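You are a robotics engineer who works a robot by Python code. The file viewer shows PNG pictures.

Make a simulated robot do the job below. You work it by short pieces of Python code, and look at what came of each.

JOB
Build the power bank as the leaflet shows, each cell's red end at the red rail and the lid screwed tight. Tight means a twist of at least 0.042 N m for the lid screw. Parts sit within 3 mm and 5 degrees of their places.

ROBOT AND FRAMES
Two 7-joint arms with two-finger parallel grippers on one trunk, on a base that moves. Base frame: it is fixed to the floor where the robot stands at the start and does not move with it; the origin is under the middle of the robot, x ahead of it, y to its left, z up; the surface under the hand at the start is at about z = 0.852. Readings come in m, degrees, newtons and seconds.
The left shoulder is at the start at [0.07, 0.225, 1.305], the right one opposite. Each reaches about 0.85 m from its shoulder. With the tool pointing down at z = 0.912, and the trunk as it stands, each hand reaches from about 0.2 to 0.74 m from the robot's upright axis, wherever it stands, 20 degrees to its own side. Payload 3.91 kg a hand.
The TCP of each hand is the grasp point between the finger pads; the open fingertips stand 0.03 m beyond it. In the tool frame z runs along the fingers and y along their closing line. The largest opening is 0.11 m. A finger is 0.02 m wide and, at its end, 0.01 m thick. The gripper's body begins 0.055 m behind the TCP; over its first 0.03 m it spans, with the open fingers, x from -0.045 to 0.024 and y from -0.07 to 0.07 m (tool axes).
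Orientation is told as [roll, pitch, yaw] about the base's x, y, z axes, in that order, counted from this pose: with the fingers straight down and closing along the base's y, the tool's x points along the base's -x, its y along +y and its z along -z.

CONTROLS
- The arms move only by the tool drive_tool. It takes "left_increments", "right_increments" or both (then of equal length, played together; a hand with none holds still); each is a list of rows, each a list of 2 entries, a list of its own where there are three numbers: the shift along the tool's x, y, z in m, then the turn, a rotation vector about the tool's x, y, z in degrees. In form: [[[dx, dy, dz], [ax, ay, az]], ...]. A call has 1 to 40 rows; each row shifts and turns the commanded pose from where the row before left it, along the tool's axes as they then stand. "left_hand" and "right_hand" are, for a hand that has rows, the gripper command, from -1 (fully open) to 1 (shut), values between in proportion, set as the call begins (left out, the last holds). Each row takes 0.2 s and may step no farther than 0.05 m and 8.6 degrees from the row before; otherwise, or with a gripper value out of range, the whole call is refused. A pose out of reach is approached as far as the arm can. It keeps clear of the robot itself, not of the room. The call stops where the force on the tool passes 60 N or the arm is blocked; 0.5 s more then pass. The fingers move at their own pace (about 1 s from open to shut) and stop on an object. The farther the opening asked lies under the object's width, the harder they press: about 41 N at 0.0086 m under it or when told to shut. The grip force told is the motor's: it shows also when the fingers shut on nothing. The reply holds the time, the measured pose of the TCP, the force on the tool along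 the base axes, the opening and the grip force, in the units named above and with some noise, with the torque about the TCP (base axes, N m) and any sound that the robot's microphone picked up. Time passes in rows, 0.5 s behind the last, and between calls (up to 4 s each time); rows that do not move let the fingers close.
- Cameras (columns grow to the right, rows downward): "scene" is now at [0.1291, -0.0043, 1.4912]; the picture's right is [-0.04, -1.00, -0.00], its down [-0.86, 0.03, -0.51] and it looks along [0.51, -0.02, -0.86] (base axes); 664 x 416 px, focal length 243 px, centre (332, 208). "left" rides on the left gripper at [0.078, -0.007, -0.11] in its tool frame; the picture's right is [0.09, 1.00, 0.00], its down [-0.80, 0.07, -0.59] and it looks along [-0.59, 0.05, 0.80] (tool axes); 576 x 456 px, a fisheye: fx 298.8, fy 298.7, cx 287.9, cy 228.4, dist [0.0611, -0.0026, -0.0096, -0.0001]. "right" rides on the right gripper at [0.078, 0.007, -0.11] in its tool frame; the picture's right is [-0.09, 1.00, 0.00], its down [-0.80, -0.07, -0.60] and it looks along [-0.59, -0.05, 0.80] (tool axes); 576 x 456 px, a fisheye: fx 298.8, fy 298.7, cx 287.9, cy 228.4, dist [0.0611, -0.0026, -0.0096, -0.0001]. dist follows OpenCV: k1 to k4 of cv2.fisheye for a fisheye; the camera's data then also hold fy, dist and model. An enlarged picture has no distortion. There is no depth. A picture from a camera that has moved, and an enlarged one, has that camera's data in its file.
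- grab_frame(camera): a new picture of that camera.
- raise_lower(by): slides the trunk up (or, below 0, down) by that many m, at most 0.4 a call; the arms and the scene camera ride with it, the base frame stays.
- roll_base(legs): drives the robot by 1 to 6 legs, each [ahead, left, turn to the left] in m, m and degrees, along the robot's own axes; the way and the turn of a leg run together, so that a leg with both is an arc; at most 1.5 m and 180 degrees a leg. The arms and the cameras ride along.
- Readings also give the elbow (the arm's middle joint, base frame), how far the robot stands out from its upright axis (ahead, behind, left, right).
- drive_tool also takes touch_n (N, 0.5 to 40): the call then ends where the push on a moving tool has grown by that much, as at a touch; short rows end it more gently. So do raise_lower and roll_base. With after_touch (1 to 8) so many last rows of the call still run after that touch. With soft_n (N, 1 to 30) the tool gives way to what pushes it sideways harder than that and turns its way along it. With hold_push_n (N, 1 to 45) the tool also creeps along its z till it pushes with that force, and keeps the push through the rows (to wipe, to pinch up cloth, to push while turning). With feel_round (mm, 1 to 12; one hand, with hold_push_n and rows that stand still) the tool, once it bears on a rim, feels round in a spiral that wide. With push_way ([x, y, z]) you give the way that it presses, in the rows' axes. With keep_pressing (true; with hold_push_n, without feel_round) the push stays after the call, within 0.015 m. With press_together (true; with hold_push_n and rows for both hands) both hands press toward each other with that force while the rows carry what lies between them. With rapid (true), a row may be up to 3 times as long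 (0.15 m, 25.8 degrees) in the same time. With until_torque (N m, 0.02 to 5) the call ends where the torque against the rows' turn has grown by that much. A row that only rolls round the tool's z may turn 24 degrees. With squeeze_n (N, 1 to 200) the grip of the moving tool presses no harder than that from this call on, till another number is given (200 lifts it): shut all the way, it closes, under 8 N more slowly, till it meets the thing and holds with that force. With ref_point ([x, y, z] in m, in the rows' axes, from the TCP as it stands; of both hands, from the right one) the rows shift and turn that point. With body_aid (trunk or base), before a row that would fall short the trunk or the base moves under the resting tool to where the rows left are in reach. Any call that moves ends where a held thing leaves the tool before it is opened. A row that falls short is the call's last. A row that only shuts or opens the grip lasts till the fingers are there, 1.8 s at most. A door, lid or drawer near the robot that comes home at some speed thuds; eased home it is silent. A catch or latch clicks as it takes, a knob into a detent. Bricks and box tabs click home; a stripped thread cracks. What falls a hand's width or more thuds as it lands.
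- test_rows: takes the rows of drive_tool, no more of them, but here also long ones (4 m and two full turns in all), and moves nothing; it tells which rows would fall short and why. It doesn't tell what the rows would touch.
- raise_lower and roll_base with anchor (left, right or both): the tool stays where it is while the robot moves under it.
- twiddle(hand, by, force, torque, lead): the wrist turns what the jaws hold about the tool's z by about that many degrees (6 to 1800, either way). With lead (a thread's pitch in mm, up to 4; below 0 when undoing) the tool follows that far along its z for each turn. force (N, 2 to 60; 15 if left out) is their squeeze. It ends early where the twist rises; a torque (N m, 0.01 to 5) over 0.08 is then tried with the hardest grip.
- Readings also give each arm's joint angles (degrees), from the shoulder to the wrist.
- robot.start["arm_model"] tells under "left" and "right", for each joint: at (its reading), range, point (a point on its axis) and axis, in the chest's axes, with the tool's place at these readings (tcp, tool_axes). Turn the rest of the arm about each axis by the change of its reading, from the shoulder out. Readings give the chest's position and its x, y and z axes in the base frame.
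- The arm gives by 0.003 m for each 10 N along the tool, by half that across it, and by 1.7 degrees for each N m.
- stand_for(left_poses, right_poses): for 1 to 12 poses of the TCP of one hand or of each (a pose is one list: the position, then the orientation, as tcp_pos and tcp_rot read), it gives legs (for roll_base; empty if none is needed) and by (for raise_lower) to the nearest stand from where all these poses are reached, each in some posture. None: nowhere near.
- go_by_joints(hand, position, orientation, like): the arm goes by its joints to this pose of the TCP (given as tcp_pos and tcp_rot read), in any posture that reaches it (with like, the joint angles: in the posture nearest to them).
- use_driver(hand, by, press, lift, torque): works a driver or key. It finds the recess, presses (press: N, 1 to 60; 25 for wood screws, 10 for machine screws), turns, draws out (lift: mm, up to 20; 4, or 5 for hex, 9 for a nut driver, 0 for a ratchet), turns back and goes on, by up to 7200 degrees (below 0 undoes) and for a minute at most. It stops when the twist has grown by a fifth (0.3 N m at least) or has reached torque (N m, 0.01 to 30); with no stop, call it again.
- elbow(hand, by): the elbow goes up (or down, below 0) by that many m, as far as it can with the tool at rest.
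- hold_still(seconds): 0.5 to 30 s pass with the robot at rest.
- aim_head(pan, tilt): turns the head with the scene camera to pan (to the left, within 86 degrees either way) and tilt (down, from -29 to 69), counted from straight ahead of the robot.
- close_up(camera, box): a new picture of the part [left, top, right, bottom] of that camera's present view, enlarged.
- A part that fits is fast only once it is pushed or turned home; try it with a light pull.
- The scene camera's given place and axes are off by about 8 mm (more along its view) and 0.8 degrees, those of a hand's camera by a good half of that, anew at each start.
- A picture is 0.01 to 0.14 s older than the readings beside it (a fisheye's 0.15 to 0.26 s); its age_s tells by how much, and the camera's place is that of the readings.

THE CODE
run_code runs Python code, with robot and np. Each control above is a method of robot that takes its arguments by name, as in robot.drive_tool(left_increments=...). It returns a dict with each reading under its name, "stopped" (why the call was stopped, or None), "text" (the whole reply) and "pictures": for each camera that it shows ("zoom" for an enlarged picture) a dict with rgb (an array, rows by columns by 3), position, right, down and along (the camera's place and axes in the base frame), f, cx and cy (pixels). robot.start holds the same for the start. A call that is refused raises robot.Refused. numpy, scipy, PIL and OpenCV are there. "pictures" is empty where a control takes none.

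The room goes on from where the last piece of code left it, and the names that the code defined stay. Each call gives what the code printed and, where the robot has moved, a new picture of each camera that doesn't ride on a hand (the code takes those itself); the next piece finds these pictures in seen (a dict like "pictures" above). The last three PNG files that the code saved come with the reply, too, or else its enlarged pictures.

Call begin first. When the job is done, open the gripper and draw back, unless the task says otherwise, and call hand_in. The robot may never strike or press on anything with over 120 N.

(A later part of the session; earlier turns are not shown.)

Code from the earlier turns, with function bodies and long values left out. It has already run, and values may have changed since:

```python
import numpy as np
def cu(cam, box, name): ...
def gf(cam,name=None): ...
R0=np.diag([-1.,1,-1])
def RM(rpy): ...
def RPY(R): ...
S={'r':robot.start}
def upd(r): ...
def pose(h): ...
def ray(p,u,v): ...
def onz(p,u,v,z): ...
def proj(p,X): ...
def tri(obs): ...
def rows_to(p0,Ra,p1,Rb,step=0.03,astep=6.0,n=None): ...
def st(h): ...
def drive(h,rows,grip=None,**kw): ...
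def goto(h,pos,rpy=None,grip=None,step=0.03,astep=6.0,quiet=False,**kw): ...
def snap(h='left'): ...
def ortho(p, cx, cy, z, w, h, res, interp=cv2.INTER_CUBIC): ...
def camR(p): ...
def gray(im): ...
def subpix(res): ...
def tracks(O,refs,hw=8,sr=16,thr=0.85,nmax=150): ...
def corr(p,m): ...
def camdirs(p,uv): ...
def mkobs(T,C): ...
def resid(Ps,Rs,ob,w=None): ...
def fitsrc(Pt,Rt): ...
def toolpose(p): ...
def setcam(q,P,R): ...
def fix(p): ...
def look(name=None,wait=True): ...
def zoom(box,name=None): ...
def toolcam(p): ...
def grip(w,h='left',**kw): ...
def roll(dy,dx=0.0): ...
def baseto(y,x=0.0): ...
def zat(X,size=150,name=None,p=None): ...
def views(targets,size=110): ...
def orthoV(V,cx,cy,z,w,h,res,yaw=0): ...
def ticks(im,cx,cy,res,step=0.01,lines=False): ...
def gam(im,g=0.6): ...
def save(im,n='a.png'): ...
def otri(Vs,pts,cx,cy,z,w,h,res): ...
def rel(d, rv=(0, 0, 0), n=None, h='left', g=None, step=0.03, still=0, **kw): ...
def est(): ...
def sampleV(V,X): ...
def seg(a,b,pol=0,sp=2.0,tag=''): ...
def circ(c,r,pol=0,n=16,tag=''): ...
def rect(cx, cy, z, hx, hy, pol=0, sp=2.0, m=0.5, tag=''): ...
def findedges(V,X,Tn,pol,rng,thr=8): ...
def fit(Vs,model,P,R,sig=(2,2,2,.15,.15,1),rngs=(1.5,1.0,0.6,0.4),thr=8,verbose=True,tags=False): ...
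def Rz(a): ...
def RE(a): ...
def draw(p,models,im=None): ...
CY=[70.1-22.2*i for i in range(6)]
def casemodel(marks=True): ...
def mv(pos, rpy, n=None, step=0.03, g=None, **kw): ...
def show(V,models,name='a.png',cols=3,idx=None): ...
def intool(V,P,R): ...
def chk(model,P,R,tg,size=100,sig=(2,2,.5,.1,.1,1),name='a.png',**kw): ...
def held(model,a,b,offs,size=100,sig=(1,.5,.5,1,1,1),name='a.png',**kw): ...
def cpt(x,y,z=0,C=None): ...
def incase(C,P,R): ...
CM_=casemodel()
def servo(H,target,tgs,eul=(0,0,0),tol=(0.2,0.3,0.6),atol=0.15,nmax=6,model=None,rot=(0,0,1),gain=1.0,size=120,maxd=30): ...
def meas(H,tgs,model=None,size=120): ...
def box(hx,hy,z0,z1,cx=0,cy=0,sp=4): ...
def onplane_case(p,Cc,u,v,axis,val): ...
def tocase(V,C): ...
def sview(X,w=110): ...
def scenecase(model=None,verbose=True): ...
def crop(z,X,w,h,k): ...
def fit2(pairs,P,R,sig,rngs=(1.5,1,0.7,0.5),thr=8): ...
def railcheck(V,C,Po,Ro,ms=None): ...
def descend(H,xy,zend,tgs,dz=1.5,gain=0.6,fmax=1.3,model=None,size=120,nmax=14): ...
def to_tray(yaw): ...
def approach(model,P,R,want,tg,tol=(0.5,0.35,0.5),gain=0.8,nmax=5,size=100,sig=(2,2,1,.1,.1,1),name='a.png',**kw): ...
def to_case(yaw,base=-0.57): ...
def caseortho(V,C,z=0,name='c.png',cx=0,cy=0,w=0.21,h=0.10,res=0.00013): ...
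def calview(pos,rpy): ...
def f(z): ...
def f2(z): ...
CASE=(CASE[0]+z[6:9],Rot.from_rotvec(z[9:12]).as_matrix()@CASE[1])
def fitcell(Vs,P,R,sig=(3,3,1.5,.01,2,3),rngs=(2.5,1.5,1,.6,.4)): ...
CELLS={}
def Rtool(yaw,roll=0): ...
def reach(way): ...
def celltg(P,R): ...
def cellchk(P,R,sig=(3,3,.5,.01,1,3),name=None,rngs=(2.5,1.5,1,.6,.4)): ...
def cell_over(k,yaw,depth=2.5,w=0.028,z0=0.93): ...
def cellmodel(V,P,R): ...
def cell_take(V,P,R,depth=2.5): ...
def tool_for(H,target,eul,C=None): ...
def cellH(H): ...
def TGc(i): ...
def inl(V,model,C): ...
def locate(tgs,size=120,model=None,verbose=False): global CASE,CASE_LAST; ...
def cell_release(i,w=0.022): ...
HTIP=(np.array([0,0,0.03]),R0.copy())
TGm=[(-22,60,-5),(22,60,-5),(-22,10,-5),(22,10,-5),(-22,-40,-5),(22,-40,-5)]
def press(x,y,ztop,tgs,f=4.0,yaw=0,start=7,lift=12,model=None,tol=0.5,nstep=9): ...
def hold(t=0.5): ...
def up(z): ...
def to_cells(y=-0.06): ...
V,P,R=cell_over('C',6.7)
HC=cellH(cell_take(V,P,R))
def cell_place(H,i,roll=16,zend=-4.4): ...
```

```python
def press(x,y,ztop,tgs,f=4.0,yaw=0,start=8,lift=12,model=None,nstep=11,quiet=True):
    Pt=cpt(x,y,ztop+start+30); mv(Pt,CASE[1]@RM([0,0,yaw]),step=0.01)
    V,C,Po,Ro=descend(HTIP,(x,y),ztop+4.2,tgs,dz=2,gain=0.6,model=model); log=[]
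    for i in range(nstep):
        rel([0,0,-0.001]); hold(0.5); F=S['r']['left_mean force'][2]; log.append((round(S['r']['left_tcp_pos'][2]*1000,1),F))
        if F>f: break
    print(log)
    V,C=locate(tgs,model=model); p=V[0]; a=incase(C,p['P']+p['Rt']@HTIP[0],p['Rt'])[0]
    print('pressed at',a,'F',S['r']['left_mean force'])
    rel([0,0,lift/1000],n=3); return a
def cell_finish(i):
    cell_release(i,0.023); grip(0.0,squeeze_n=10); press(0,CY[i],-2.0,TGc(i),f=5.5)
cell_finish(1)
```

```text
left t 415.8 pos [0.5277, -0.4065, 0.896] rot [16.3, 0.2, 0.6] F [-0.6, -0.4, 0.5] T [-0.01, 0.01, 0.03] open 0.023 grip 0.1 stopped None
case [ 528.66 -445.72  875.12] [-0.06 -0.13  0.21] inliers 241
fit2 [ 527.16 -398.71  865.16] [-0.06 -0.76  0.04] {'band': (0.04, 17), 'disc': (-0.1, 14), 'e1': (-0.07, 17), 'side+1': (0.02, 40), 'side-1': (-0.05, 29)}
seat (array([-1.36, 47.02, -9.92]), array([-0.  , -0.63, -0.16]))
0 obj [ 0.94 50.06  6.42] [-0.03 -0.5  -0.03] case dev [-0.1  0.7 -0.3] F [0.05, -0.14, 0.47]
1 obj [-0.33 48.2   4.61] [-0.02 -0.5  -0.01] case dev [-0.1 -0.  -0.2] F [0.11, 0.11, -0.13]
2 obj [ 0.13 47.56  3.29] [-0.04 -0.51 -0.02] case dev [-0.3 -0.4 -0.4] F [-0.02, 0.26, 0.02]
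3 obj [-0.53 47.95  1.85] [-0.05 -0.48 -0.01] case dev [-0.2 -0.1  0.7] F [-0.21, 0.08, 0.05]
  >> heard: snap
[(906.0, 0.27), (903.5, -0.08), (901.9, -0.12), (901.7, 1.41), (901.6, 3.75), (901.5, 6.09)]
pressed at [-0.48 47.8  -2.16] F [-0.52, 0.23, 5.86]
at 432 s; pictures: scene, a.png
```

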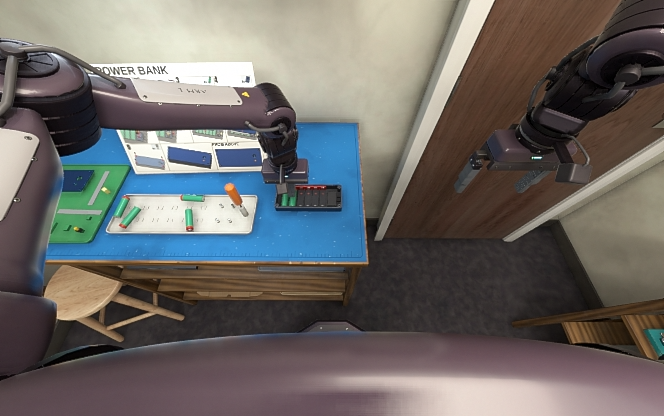

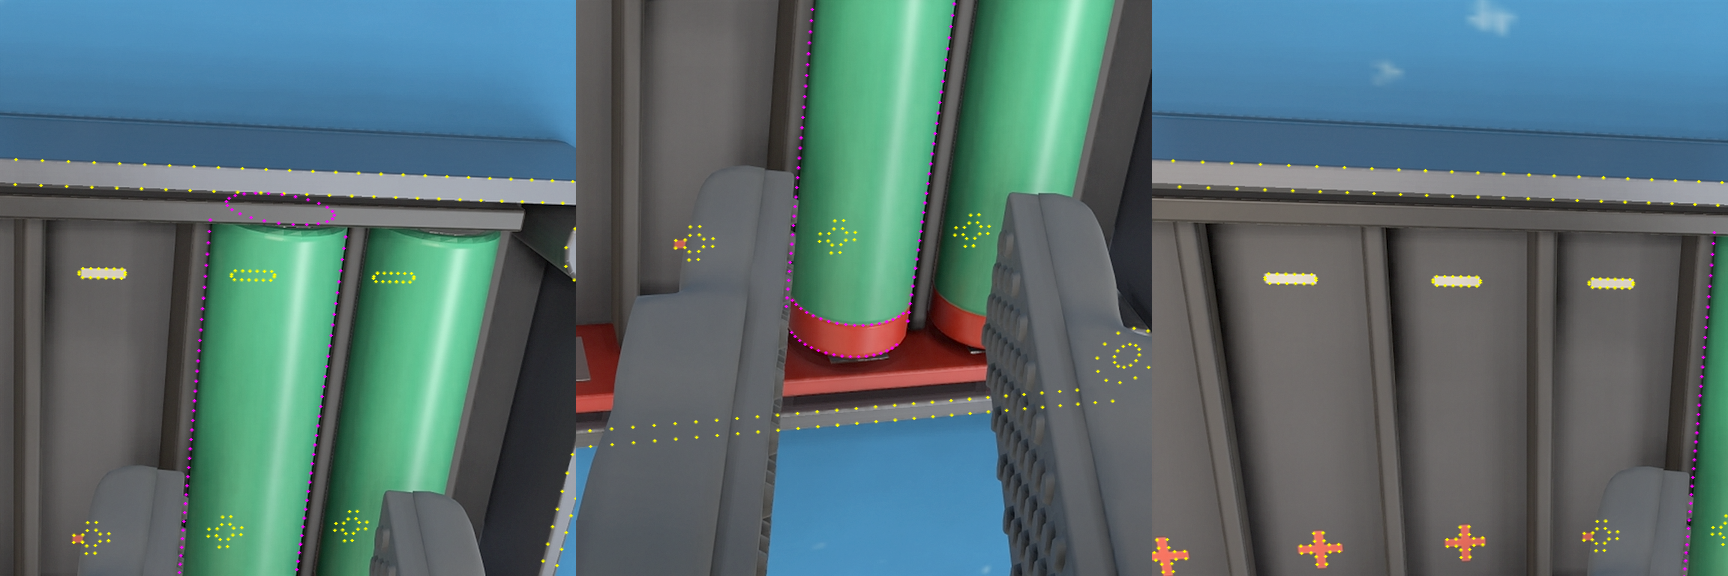

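```python
press(26.8,12,-2.2,TGm,f=17,nstep=18);
press(-26.8,12,-2.2,TGm,f=17,nstep=18);
```

```text
0 obj [27.94 11.69  6.32] [-0.05 -0.01  0.01] case dev [-0.2  0.3  0.2] F [-0.07, -0.04, 0.4]
1 obj [27.17 11.65  4.47] [0.   0.03 0.03] case dev [-0.3  0.5 -0.4] F [0.57, -0.21, -0.21]
2 obj [27.39 11.52  2.72] [-0.    0.07  0.  ] case dev [ 0.  -0.6 -0.1] F [0.28, 0.0, -0.16]
3 obj [26.69 10.51  1.98] [0.01 0.03 0.03] case dev [ 0.2 -0.3  0.1] F [0.01, -0.19, 0.05]
[(905.4, -0.12), (904.0, 0.27), (903.7, 0.04), (902.2, 0.14), (903.2, 1.83), (903.2, 2.2), (903.0, 6.51), (901.6, 8.26), (901.6, 8.69), (901.4, 12.31), (901.4, 12.15), (901.4, 15.16), (901.4, 16.75), (901.8, 19.26)]
pressed at [27.2  11.27 -2.48] F [-4.11, 1.57, 19.28]
0 obj [-26.09   9.86   5.42] [-0.05  0.21  0.08] case dev [ 0.8  0.2 -0.2] F [-0.05, -0.11, -0.13]
1 obj [-27.04  11.84   2.84] [0.01 0.26 0.09] case dev [-0.1  0.5  0.5] F [0.14, -0.08, 0.3]
2 obj [-27.08  11.84   2.88] [0.02 0.26 0.08] case dev [-0.   0.4  0.4] F [0.0, 0.13, -0.19]
3 obj [-26.81  11.92   1.83] [-0.05  0.28  0.08] case dev [0.7 0.2 0.2] F [-0.38, 0.04, -0.27]
[(905.3, 0.22), (903.5, -0.21), (902.7, -0.14), (902.9, 2.73), (902.9, 4.1), (902.8, 6.32), (902.8, 7.71), (902.7, 10.59), (902.7, 12.91), (901.8, 17.58)]
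pressed at [-26.51  12.01  -2.22] F [-0.65, 0.7, 17.33]
at 467 s; pictures: scene, 1839_zoom.png, 1840_zoom.png, 1841_zoom.png
```

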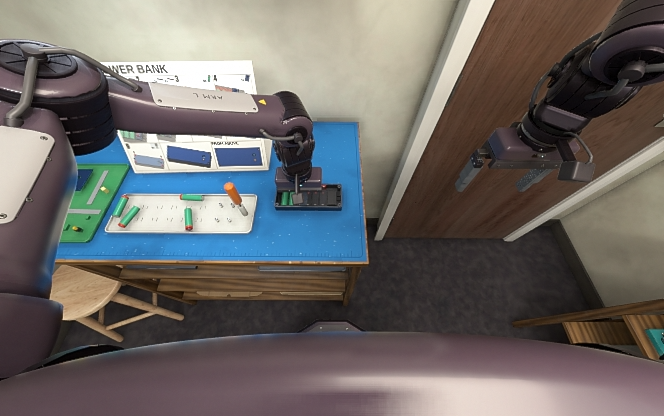

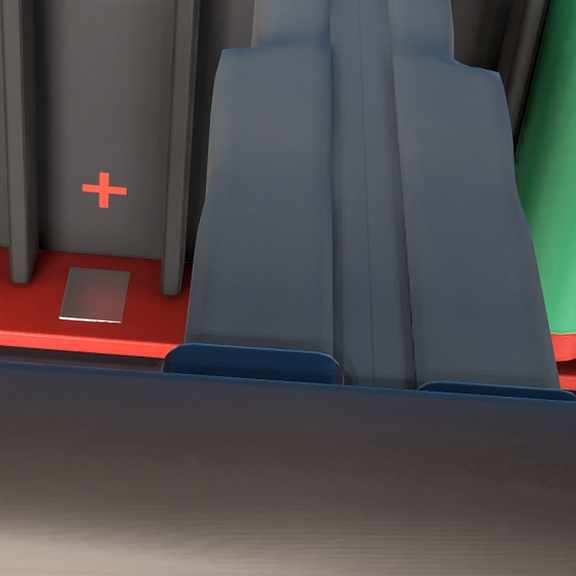

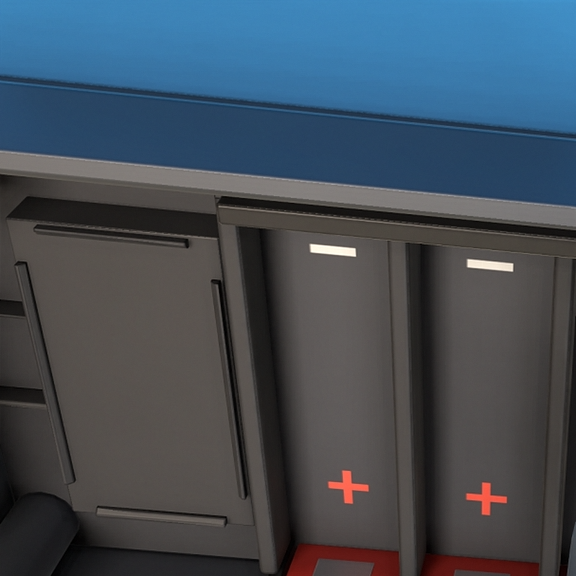

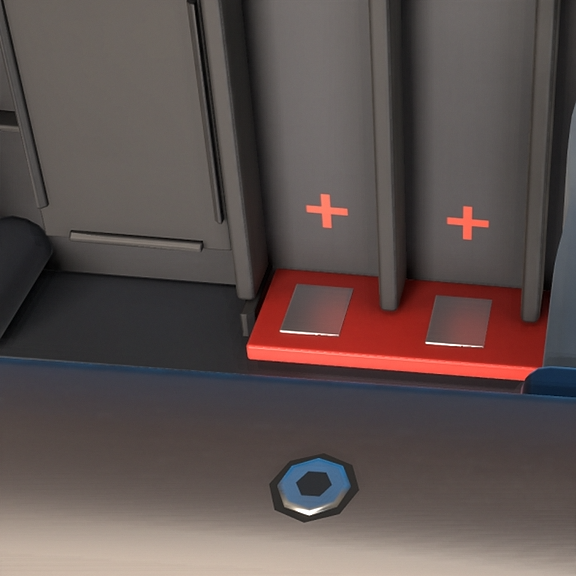

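```python
def curyaw():
    y=S['r']['left_tcp_rot'][2]; return y-360 if y>60 else y
def turn_to(yaw,pos=None):
    y0=curyaw(); p=look(wait=False); P0=p['P']; pos=P0 if pos is None else np.array(pos); n=int(np.ceil(abs(yaw-y0)/100))
    for k in range(1,n+1):
        r=mv(P0+(pos-P0)*k/n,[0,0,y0+(yaw-y0)*k/n])
        if r['stopped']: return r
to_cells(-0.09)
turn_to(-160.3); print(S['r']['left_joint angles'])
V,P,R=cell_over('E',-160.3)
HC=cellH(cell_take(V,P,R)); print(S['r']['left_joint angles'])
```

```text
[131.8, 56.1, -142.1, 87.8, -75.2, 21.8, -46.4]
fit2 [ 452.86 -113.58  865.94] [  -0.09   -0.23 -160.17] {'band': (0.06, 17), 'disc': (-0.04, 24), 'e1': (-0.09, 17), 'side+1': (-0.22, 40), 'side-1': (0.04, 39)}
   in tool [ 1.83  1.98 64.09] axis [-1.    -0.002  0.003] F [-0.11, 0.37, 0.04] open 0.028
fit2 [ 451.88 -112.7   865.89] [   0.02    0.07 -160.15] {'band': (0.07, 17), 'disc': (-0.02, 24), 'e1': (-0.05, 17), 'side+1': (-0.01, 40), 'side-1': (-0.0, 40)}
   in tool [-0.79  1.03 40.11] axis [-1.    -0.002  0.009] F [0.03, 0.58, 0.13] open 0.028
fit2 [ 452.05 -113.86  866.02] [   0.      0.02 -160.29] {'band': (0.03, 17), 'disc': (-0.06, 24), 'e1': (-0.11, 17), 'side+1': (-0.12, 40), 'side-1': (-0.01, 40)}
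   in tool [-0.79 -1.55 28.49] axis [-1.    -0.004  0.005] F [0.31, -0.29, 0.29] open 0.028
fit2 [ 452.8  -113.57  866.03] [   0.03    0.11 -160.16] {'band': (0.06, 17), 'disc': (-0.04, 24), 'e1': (-0.06, 17), 'side+1': (-0.01, 40), 'side-1': (-0.0, 40)}
   in tool [ 0.11 -0.15 27.59] axis [-1.    -0.002  0.007] F [0.29, -0.24, 0.25] open 0.028
left t 489.3 pos [0.453, -0.1128, 0.8942] rot [-0.3, -0.3, -160.1] F [0.2, 0.1, -0.4] T [0.0, 0.0, -0.01] open 0.0171 grip 20.6 stopped None
fit2 [ 452.81 -113.57  866.1 ] [   0.01    0.05 -159.76] {'band': (0.05, 16), 'disc': (-0.03, 24), 'e1': (-0.08, 17), 'side+1': (0.0, 39), 'side-1': (0.01, 27)}
   in tool [-0.05 -0.11 27.83] axis [-1.     0.005  0.004] F [0.26, -0.22, -0.02] open 0.0171
left t 491.8 pos [0.4524, -0.1131, 0.9311] rot [-0.3, -0.2, -160.0] F [-0.4, -0.3, -0.8] T [0.0, 0.0, 0.02] open 0.0171 grip 19.9 stopped None
fit2 [ 452.19 -113.6   902.56] [  -0.03    0.03 -159.92] {'band': (0.06, 17), 'disc': (-0.06, 24), 'e1': (-0.08, 16), 'side+1': (-0.04, 37), 'side-1': (0.14, 29)}
   in tool [-0.07 -0.07 27.89] axis [-1.     0.004  0.003] F [0.11, 0.17, -0.36] open 0.0171
[100.0, 66.2, -124.0, 93.6, -65.2, 2.3, -43.6]
at 493 s; pictures: scene, a.png
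```

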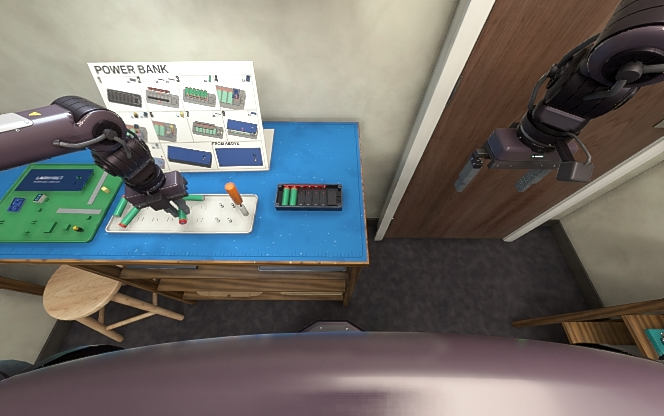

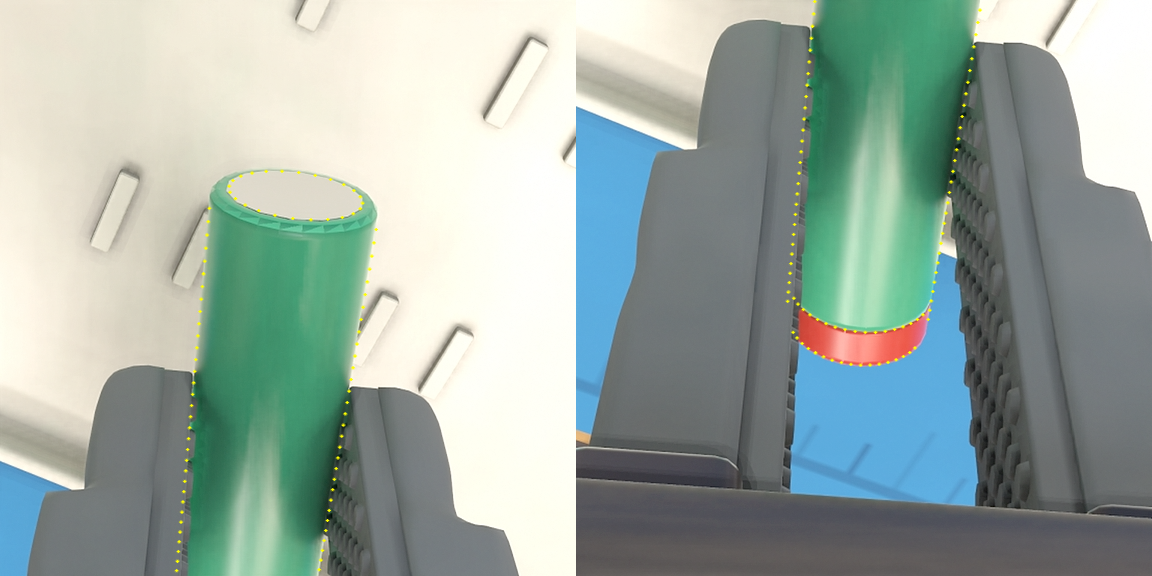

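```python
def TGc(i):
    y=CY[i]; ys=[y,y-42,max(y-84,-85)] if i<3 else [y,-80,y+60]
    return [(x,yy,-5) for yy in ys for x in(-22,22)]
def cell_place(H,i,roll=16,zend=-4.4):
    up(1.09); turn_to(0,[0.50,look(wait=False)['P'][1],1.09])
    Pt,Rt=tool_for(H,(0,CY[i],15),(roll,0,0))
    mv([0.53,-0.42,1.09],tool_for(H,(0,CY[i],15),(0,0,0))[1])
    t=reach([(Pt+[0,-0.015,0.06],Rt),(Pt-[0,0,0.022],Rt)])
    if 'every row' not in t:
        print(t[:120]); baseto(-0.62); t=reach([(Pt+[0,-0.015,0.06],Rt),(Pt-[0,0,0.022],Rt)])
        if 'every row' not in t: print(t); return False
    mv(Pt+[0,-0.015,0.06],Rt); mv(Pt,Rt,step=0.012)
    V,C,Po,Ro=servo(H,(0,CY[i],12),TGc(i),eul=(roll,0,0),rot=(0,1,1),gain=0.7,tol=(0.5,0.6,2.5),atol=0.5,nmax=3)
    P2,R2=fitcell([V],Po,Ro,(1,1,1,.01,.5,1),(1.5,1,.6,.4)); print('refit',incase(C,P2,R2))
    V,C,Po,Ro=descend(H,(0.1,CY[i]),zend,TGc(i),dz=2.2,gain=0.55,fmax=0.6)
    show(V,[(CM_,*C),(cellmodel(V,Po,Ro),Po,Ro)],idx=[1,2,3],name='b.png')
    a=incase(C,Po,Ro)[0]
    return a[2]<zend+1.5 and abs(a[0])<1 and abs(a[1]-CY[i])<1.1
if cell_place(HC,2): cell_finish(2)
```

```text
0 obj [-1.87 26.1  14.86] [15.84  0.05 -0.19] case dev [ 0.2 -0.2 -0.5] F [-0.22, -0.4, -0.64]
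1 obj [-0.28 25.82 13.07] [15.83  0.08 -0.2 ] case dev [ 0.4 -0.1  0.2] F [0.29, 0.2, -0.7]
fit2 [ 529.18 -419.65  887.57] [15.84 -0.04  0.  ] {'band': (0.04, 16), 'disc': (-0.11, 22), 'e1': (-0.05, 17), 'side+1': (-0.01, 36), 'side-1': (0.05, 29)}
refit (array([-0.05, 25.87, 12.83]), array([15.83,  0.09, -0.11]))
0 obj [-0.25 25.8  13.1 ] [15.83  0.09 -0.21] case dev [ 0.2 -0.1  0.1] F [0.02, 0.05, -0.06]
1 obj [ 0.01 25.7  11.25] [15.82  0.1  -0.22] case dev [0.2 0.2 0.3] F [0.43, 0.08, 0.02]
2 obj [-0.62 25.73  9.34] [15.81  0.09 -0.2 ] case dev [-0.4  0.6  0. ] F [-0.14, 0.12, 0.03]
3 obj [-0.36 25.55  7.35] [15.77  0.08 -0.24] case dev [-0.1  0.3 -0.2] F [0.26, -0.12, -0.79]
4 obj [ 0.22 25.57  4.98] [15.78  0.08 -0.23] case dev [-0.2  0.4 -0.4] F [-0.07, 0.05, -0.57]
5 obj [-1.07 25.41  2.01] [15.83  0.12 -0.21] case dev [-0.  -0.8 -0.2] F [0.28, -0.21, -0.34]
6 obj [ 0.32 26.48 -0.85] [15.85  0.12 -0.2 ] case dev [ 0.4 -0.5  0.2] F [-0.28, 0.14, -0.17]
7 obj [ 0.39 25.48 -2.51] [15.82  0.1  -0.19] case dev [-0.4 -0.6 -0. ] F [-0.08, 0.3, -0.91]
8 obj [ 0.57 25.31 -5.31] [15.9   0.14 -0.2 ] case dev [ 0.5 -0.5  0.3] F [-0.21, 0.37, -0.42]
left t 519.2 pos [0.5294, -0.4276, 0.8966] rot [16.1, 0.0, -0.2] F [-0.1, -0.5, -0.6] T [0.01, -0.02, -0.05] open 0.0238 grip 0.1 stopped None
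case [ 527.68 -444.76  874.63] [ 0.03 -0.08  0.22] inliers 222
fit2 [ 527.42 -420.18  865.3 ] [ 0.03 -0.46  0.13] {'band': (0.03, 17), 'disc': (0.02, 11), 'e1': (-0.05, 17), 'side+1': (0.03, 40), 'side-1': (-0.03, 36)}
seat (array([-0.17, 24.58, -9.34]), array([-0.  , -0.38, -0.09]))
0 obj [ 1.81 25.87  5.63] [-0.   -0.27 -0.1 ] case dev [-0.4 -0.  -0.3] F [-0.12, -0.37, 0.11]
1 obj [ 0.51 25.97  3.62] [-0.02 -0.27 -0.09] case dev [ 0.3 -0.2 -0.3] F [0.06, -0.09, -0.08]
2 obj [ 0.65 26.07  1.98] [ 0.05 -0.25 -0.07] case dev [-0.4 -0.3 -0.3] F [-0.21, 0.08, 0.17]
  >> heard: snap
[(905.9, 0.05), (904.3, 0.03), (903.0, 0.08), (901.6, 0.05), (901.2, 0.84), (901.9, 3.82), (901.7, 6.65)]
pressed at [ 0.62 25.87 -2.44] F [-0.86, 2.24, 6.53]
at 536 s; pictures: scene, b.png, a.png
```

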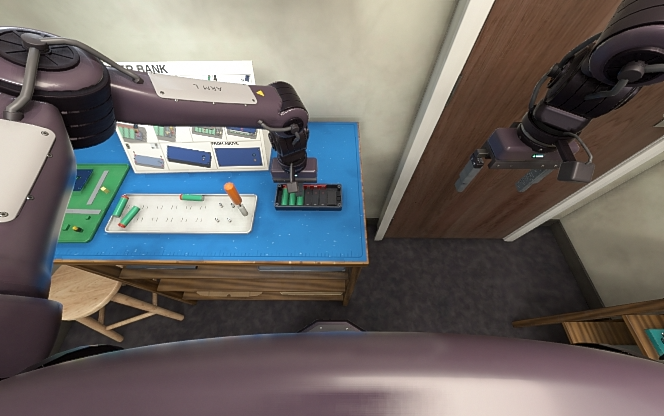

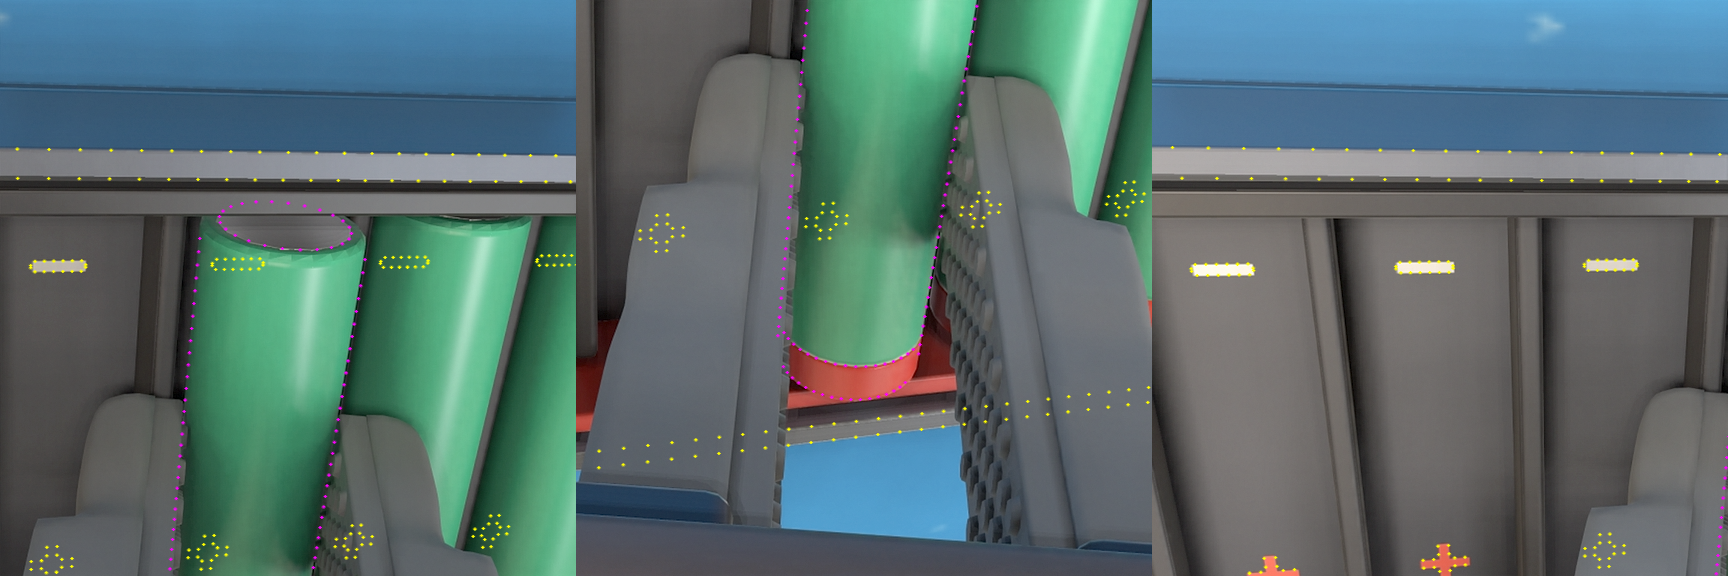

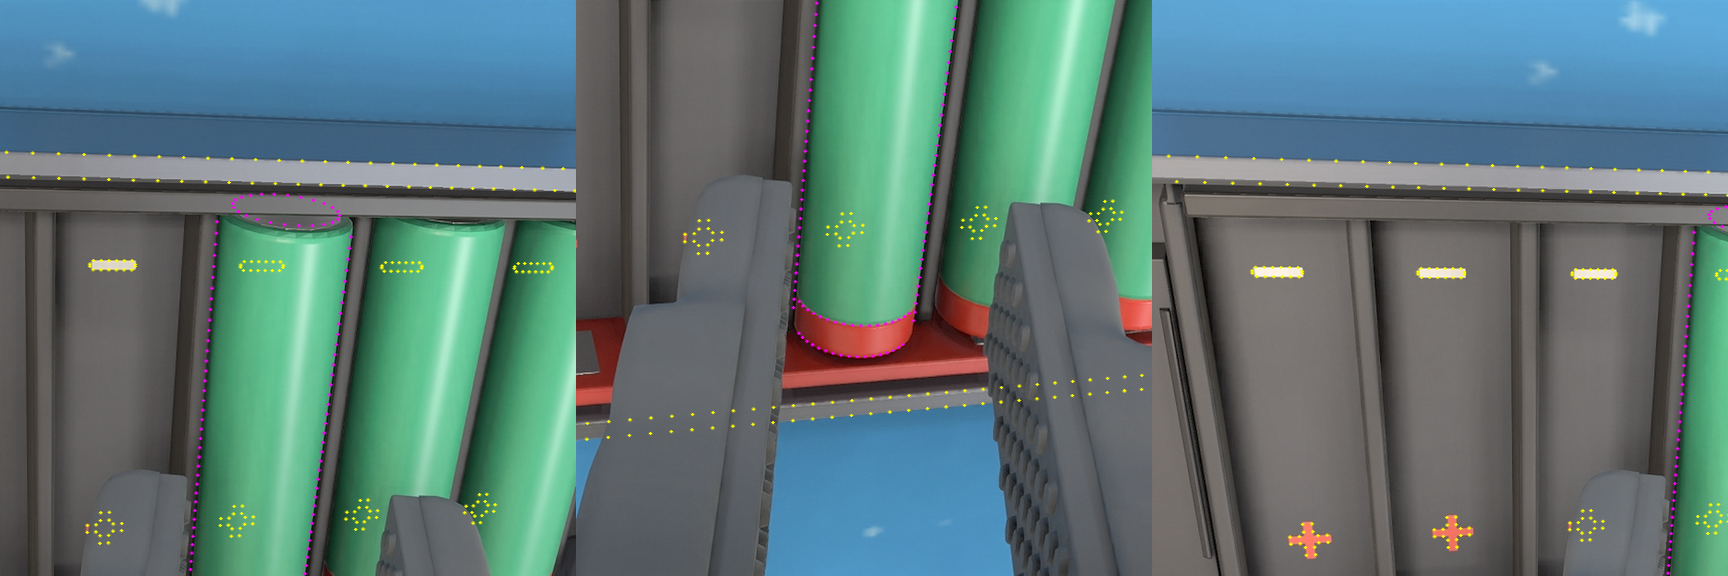

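```python
to_cells(0.03)
turn_to(-197.5); print(S['r']['left_joint angles'])
V,P,R=cell_over('B',-197.5)
HC=cellH(cell_take(V,P,R)); print(S['r']['left_joint angles'])
```

```text
[126.2, 58.5, -142.5, 64.2, -78.9, 25.2, -108.0]
fit2 [458.07  54.52 864.66] [  0.22  -0.7  162.47] {'band': (0.0, 17), 'disc': (-0.16, 24), 'e1': (-0.11, 17), 'side+1': (-0.09, 40), 'side-1': (0.04, 39)}
   in tool [ 1.41  1.46 66.56] axis [-1.    -0.    -0.007] F [-0.15, -0.18, 0.24] open 0.0279
fit2 [458.83  53.65 864.32] [  0.25  -0.8  162.46] {'band': (0.01, 17), 'disc': (-0.15, 24), 'e1': (-0.1, 17), 'side+1': (-0.11, 40), 'side-1': (0.04, 40)}
   in tool [-0.1  -1.64 40.58] axis [-1.     0.002 -0.001] F [-0.05, -0.15, 0.31] open 0.0279
fit2 [458.29  54.47 864.45] [  0.37  -1.18 162.4 ] {'band': (-0.01, 17), 'disc': (0.06, 15), 'e1': (-0.11, 17), 'side+1': (-0.04, 40), 'side-1': (-0.0, 40)}
   in tool [ 0.11  1.17 27.23] axis [-1.     0.001 -0.007] F [0.14, 0.29, 0.28] open 0.0279
fit2 [456.97  54.33 864.53] [  0.42  -1.35 162.31] {'band': (0.0, 17), 'disc': (-0.0, 17), 'e1': (-0.06, 17), 'side+1': (-0.01, 40), 'side-1': (0.0, 40)}
   in tool [-0.33  0.3  28.08] axis [-1.    -0.001 -0.009] F [-0.07, -0.13, 0.14] open 0.0279
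left t 560.9 pos [0.4581, 0.056, 0.892] rot [0.1, -0.5, 162.4] F [-0.3, 0.5, 0.1] T [0.04, 0.03, -0.02] open 0.0171 grip 17.3 stopped None
fit2 [457.83  54.7  864.58] [  0.42  -1.34 162.75] {'band': (0.04, 17), 'disc': (-0.04, 15), 'e1': (-0.03, 16), 'side+1': (0.04, 40), 'side-1': (-0.06, 32)}
   in tool [-0.05  0.01 27.67] axis [-1.     0.008 -0.015] F [-0.46, -0.1, 0.43] open 0.0171
left t 563.6 pos [0.4578, 0.0563, 0.9324] rot [0.1, -0.5, 162.3] F [0.8, -0.4, -0.6] T [0.0, -0.01, 0.02] open 0.0171 grip 17.0 stopped None
fit2 [457.43  54.84 904.32] [  0.48  -1.16 162.65] {'band': (0.04, 17), 'disc': (-0.32, 23), 'e1': (-0.02, 16), 'side+1': (0.03, 39), 'side-1': (-0.02, 33)}
   in tool [ 0.1   0.05 27.44] axis [-1.     0.006 -0.013] F [0.02, -0.09, -0.65] open 0.0171
[96.4, 67.6, -124.0, 63.5, -65.8, 14.2, -109.8]
at 565 s; pictures: scene, a.png
```

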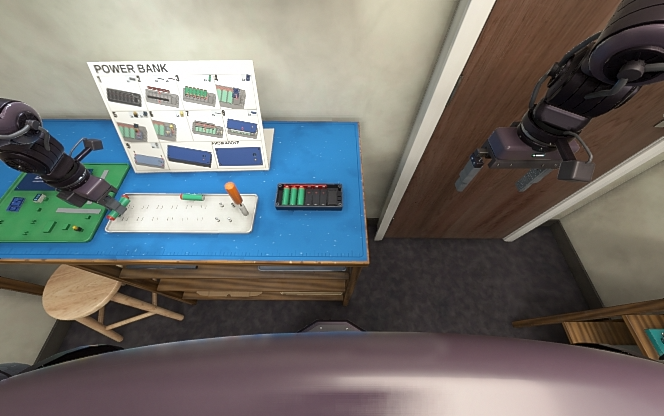

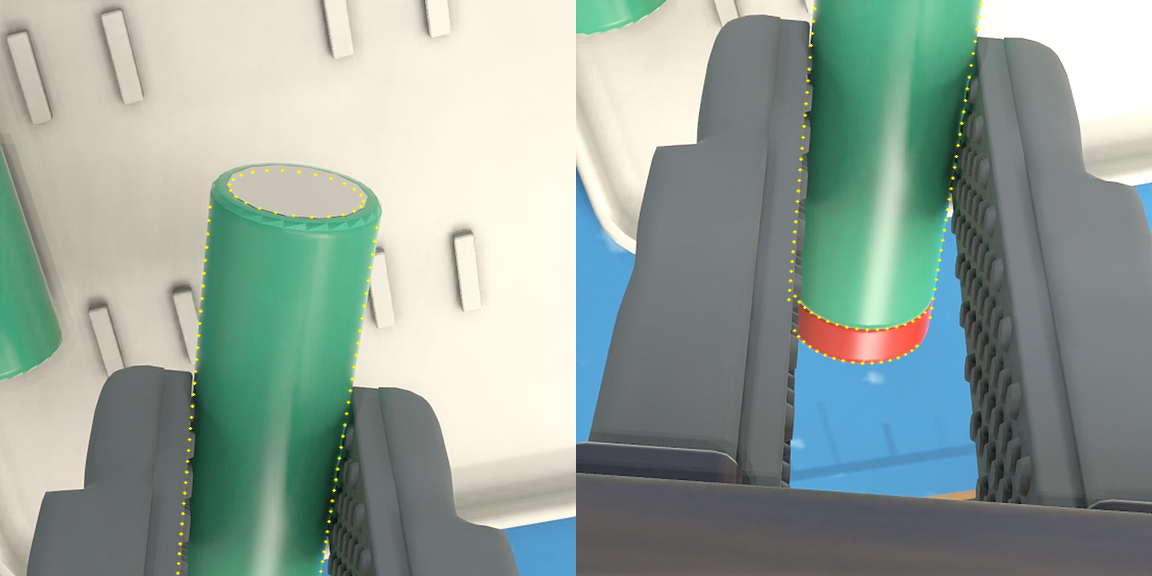

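```python
p=look(); V,P,R=cellchk(p['P']+p['Rt']@(HC[0]+[0.0005,0,-0.0006]),p['Rt']@R0,sig=(1,1,.7,.01,.7,2),rngs=(1.5,1,.8,.6))
HC=cellH(intool(V,P,R))
if cell_place(HC,3): cell_finish(3)
```

```text
fit2 [457.9   54.79 905.09] [  0.18  -0.49 162.67] {'band': (0.05, 17), 'disc': (-0.22, 23), 'e1': (-0.05, 17), 'side+1': (0.01, 37), 'side-1': (0.02, 34)}
   in tool [ 0.58  0.01 26.67] axis [-1.     0.006 -0.001] F [0.06, 0.01, -0.62] open 0.0171
0 obj [ 2.29  4.29 13.44] [15.96  0.03 -0.14] case dev [ 0.6 -0.2  0.2] F [-0.04, -0.19, -0.59]
1 obj [ 0.47  3.08 11.38] [15.94  0.01 -0.18] case dev [-0.3 -0.3  0.5] F [-0.2, -0.02, -0.8]
fit2 [ 528.78 -443.03  886.66] [16.01  0.28  0.06] {'band': (0.06, 17), 'disc': (-0.16, 23), 'e1': (-0.0, 16), 'side+1': (0.06, 37), 'side-1': (-0.05, 34)}
refit (array([ 0.44,  3.06, 11.56]), array([15.94,  0.31, -0.1 ]))
0 obj [ 0.57  3.17 11.48] [15.93  0.07 -0.17] case dev [-0.3 -0.2  0.3] F [-0.5, 0.05, -0.71]
1 obj [0.33 2.89 8.92] [15.94 -0.01 -0.16] case dev [0.1 0.8 0.1] F [0.17, 0.23, -0.18]
2 obj [0.23 3.22 6.57] [15.93 -0.04 -0.16] case dev [ 0.3 -0.   0.1] F [0.22, 0.18, -0.21]
3 obj [-0.18  4.04  4.14] [15.92 -0.06 -0.17] case dev [-0.5  0.4 -0. ] F [-0.06, -0.05, -0.47]
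4 obj [0.22 3.97 2.08] [15.92 -0.03 -0.17] case dev [ 0.1 -0.3 -0.4] F [-0.16, 0.05, -0.32]
5 obj [ 0.47  2.26 -1.11] [15.87 -0.02 -0.2 ] case dev [ 0.5 -0.2  0.3] F [-0.04, 0.23, -0.63]
6 obj [-0.11  3.23 -3.09] [15.9  -0.03 -0.15] case dev [0.  0.2 0.4] F [-0.07, -0.09, -0.16]
7 obj [ 0.57  2.96 -4.45] [15.93  0.03 -0.19] case dev [-0.2 -0.3  0.2] F [0.08, -0.24, 0.09]
left t 593.0 pos [0.5296, -0.4509, 0.8963] rot [16.0, 0.3, -0.4] F [-0.1, 0.3, -0.7] T [-0.02, -0.02, 0.0] open 0.0231 grip 0.1 stopped None
case [ 527.92 -446.3   875.01] [0.08 0.04 0.19] inliers 284
fit2 [ 527.45 -442.93  863.88] [ 0.08 -0.23  0.22] {'band': (0.11, 17), 'disc': (-0.12, 14), 'e1': (-0.05, 17), 'side+1': (0.01, 40), 'side-1': (-0.51, 37)}
seat (array([ -0.45,   3.36, -11.14]), array([-0.  , -0.26,  0.03]))
0 obj [0.04 3.26 5.98] [-0.07 -0.38  0.2 ] case dev [ 0.3  0.3 -0.4] F [-0.1, -0.05, 0.05]
1 obj [0.23 3.56 3.2 ] [-0.02 -0.42  0.22] case dev [ 0.9  0.1 -0.3] F [-0.24, -0.01, -0.38]
2 obj [0.42 3.65 2.49] [-0.05 -0.44  0.2 ] case dev [ 0.9  0.9 -0.3] F [-0.04, 0.1, -0.06]
  >> heard: snap
[(906.9, 0.13), (904.7, 0.29), (905.4, -0.16), (904.7, 0.02), (902.4, 0.22), (902.0, 3.08), (902.0, 3.64), (901.3, 8.18)]
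pressed at [ 0.55  3.93 -2.52] F [0.09, 1.02, 8.05]
at 609 s; pictures: scene, b.png, a.png
```

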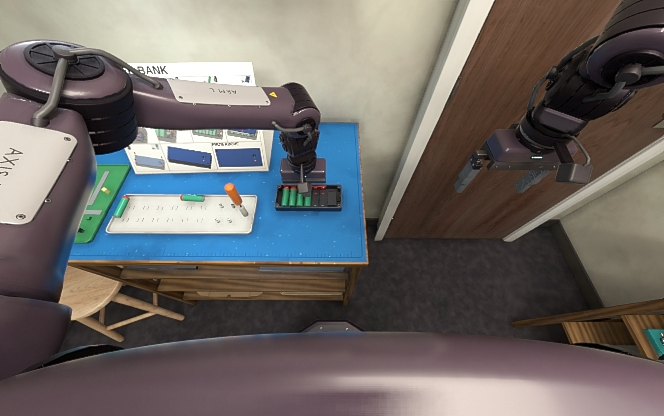

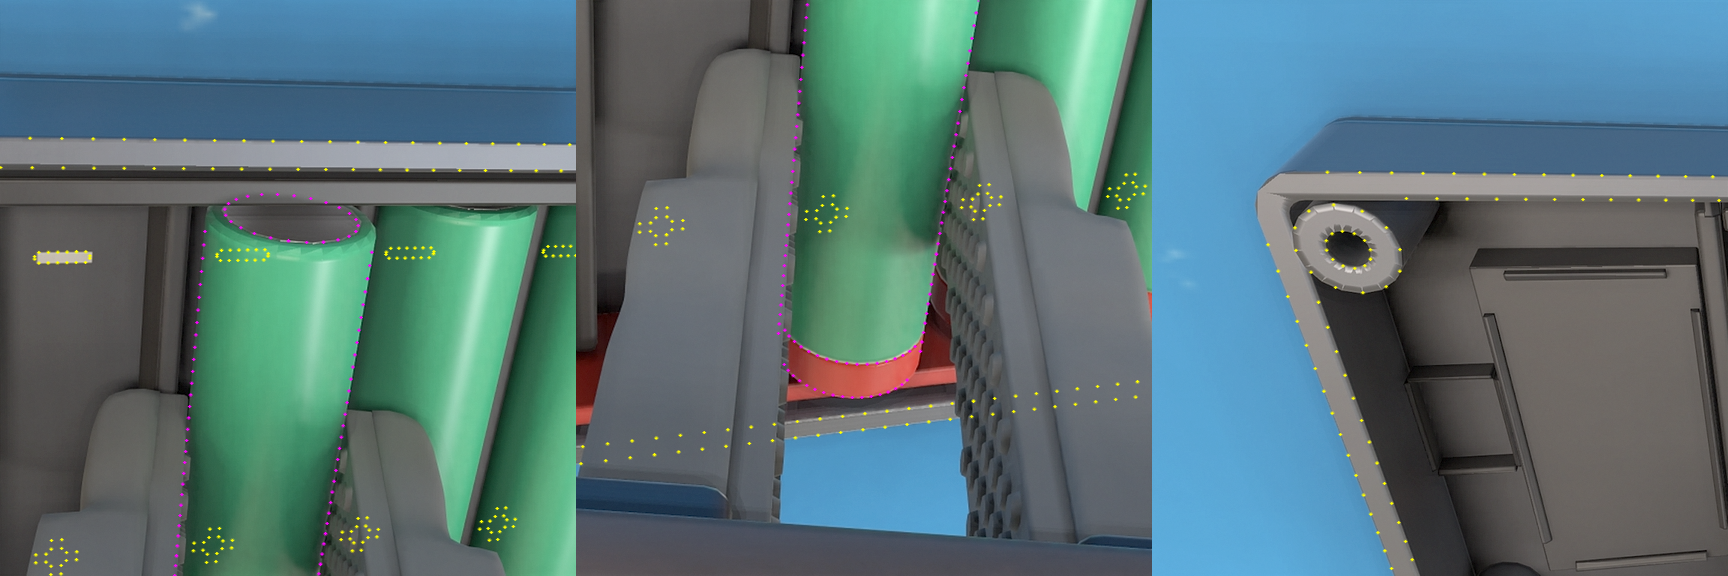

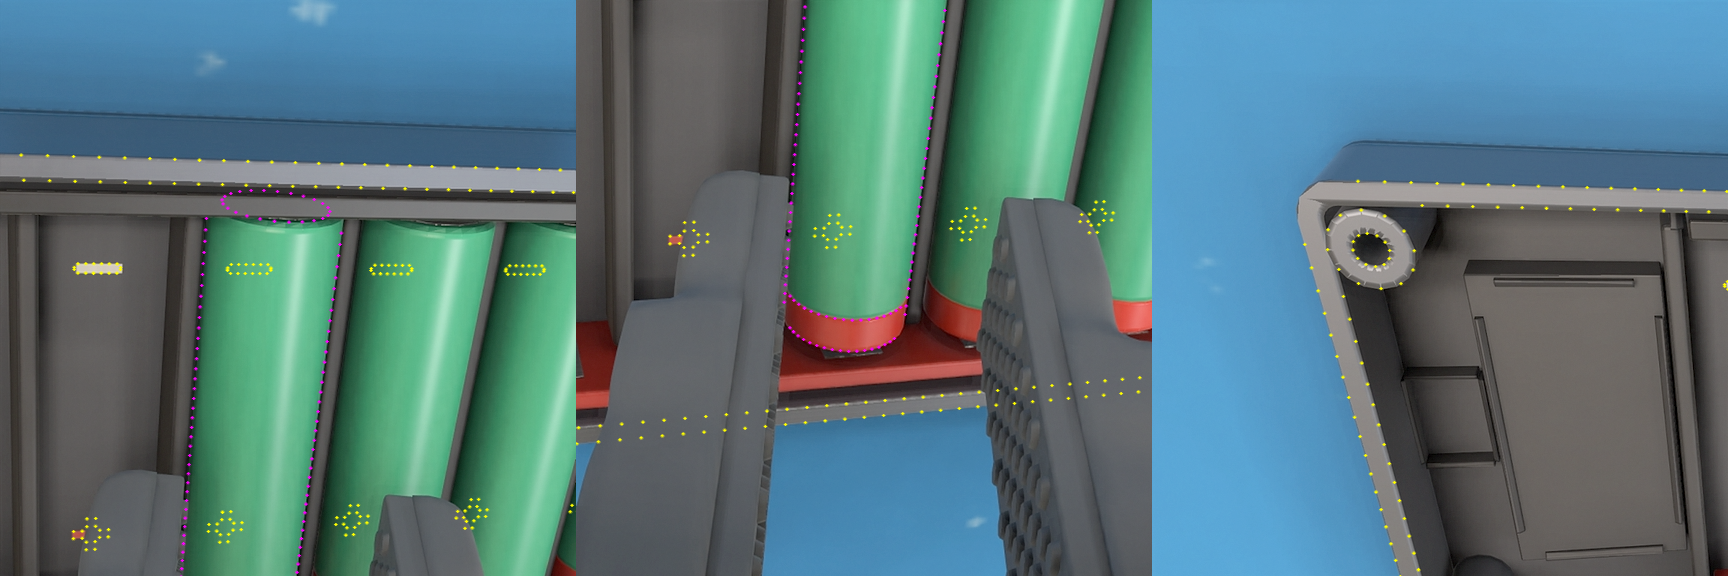

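```python
def cell_over(k,yaw,depth=2.5,w=0.028,z0=0.93,lean=(0,0)):
    P,R=CELLS[k]; grip(w)
    p=look(wait=False); mv([P[0],P[1],max(0.99,min(p['P'][2],1.1))],[0,0,yaw]); mv([P[0],P[1],z0],[0,0,yaw],step=0.02)
    V,P,R=cellchk(P,R); 
    ax=R[:,0]*np.sign(R[:,0]@-V[0]['Rt'][:,0]); zt=np.array([-np.tan(np.radians(lean[0])),-np.tan(np.radians(lean[1])),-1.]); zt=zt-ax*(zt@ax); zt/=np.linalg.norm(zt); Rw=np.stack([-ax,np.cross(zt,-ax),zt],1)
    mv(P-zt*(0.030-depth/1000+0.013),Rw,step=0.008)
    V,P,R=cellchk(P,R,name='a.png'); return V,P,R
to_cells(0.05)
V,P,R=cell_over('A',1.3,w=0.025,lean=(0,-10)); print(S['r']['left_joint angles'])
```

```text
fit2 [492.49  93.26 865.2 ] [-0.01 -0.62  1.  ] {'band': (0.0, 17), 'disc': (-0.13, 24), 'e1': (-0.1, 17), 'side+1': (-0.04, 40), 'side-1': (0.11, 40)}
   in tool [-5.87 -1.22 66.24] axis [-1.    -0.001 -0.01 ] F [0.26, -0.17, -0.13] open 0.0252
fit2 [493.05  93.94 865.47] [-0.02 -0.77  0.69] {'band': (0.04, 17), 'disc': (-0.13, 24), 'e1': (-0.1, 17), 'side+1': (0.01, 40), 'side-1': (-0.03, 40)}
   in tool [ 0.85  0.72 40.63] axis [-1.    -0.007  0.001] F [-0.18, -0.07, 0.11] open 0.0252
[88.3, 59.5, -121.5, 52.7, -61.0, 8.5, 89.3]
at 623 s; pictures: scene, a.png
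```

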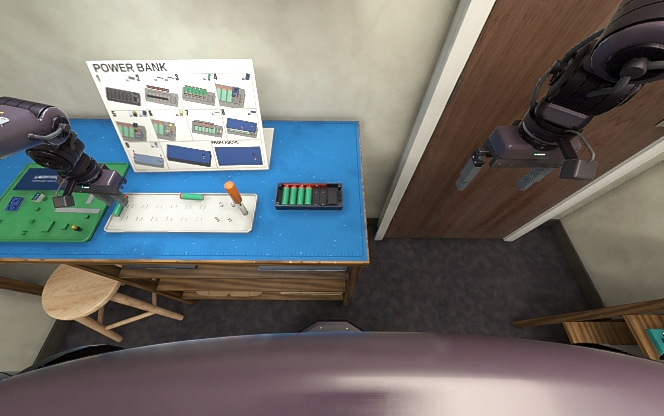

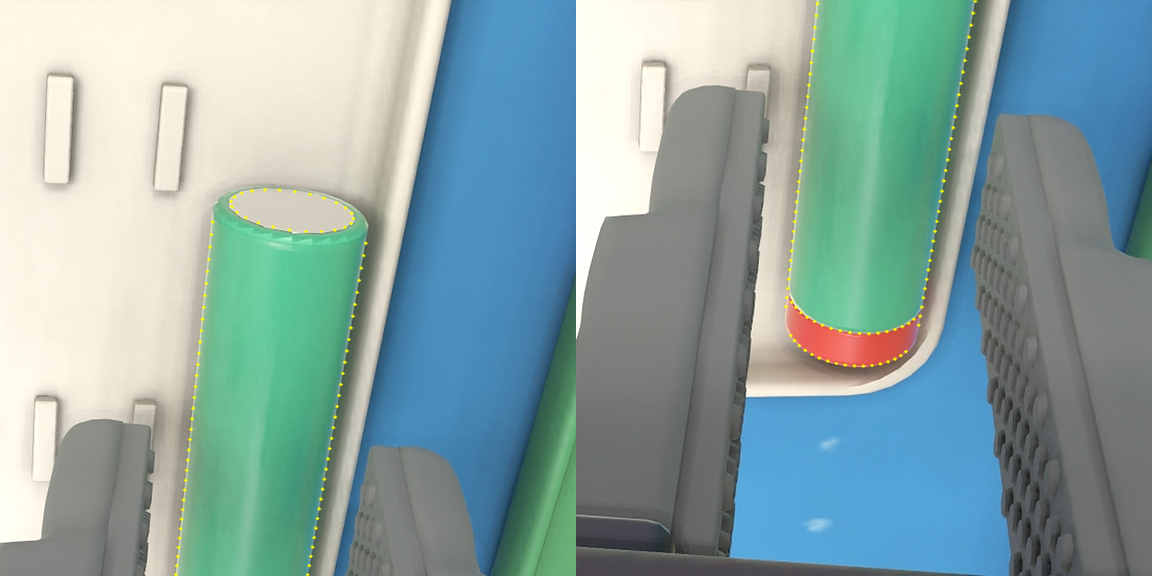

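```python
HC=cellH(cell_take(V,P,R,depth=2.2))
```

```text
fit2 [493.18  94.32 865.54] [-0.02 -0.88  0.71] {'band': (0.03, 17), 'disc': (-0.17, 24), 'e1': (-0.08, 17), 'side+1': (0.01, 40), 'side-1': (-0.05, 40)}
   in tool [ 0.31 -0.09 27.56] axis [-1.    -0.007 -0.001] F [0.01, 0.39, -0.27] open 0.0252
left t 625.5 pos [0.4931, 0.09, 0.8915] rot [10.2, -0.8, 1.1] F [0.4, 0.2, -0.2] T [-0.02, 0.01, 0.03] open 0.017 grip 18.9 stopped None
fit2 [492.95  94.55 865.37] [-0.02 -0.84  1.45] {'band': (0.04, 17), 'disc': (-0.14, 24), 'e1': (-0.05, 15), 'side+1': (-0.02, 39), 'side-1': (0.1, 39)}
   in tool [-0.08 -0.02 26.86] axis [-1.     0.006 -0.001] F [0.04, 0.27, 0.01] open 0.017
left t 628.2 pos [0.4951, 0.089, 0.9322] rot [10.2, -0.8, 1.1] F [-0.2, -0.1, 0.0] T [0.0, -0.02, 0.0] open 0.017 grip 18.3 stopped None
fit2 [494.2   93.67 905.97] [ 0.02 -0.71  1.48] {'band': (0.04, 17), 'disc': (-0.15, 22), 'e1': (-0.03, 16), 'side+1': (-0.01, 37), 'side-1': (0.04, 39)}
   in tool [-0.24 -0.03 27.04] axis [-1.     0.006  0.001] F [-0.06, -0.07, -0.19] open 0.017
at 629 s; pictures: scene, a.png
```

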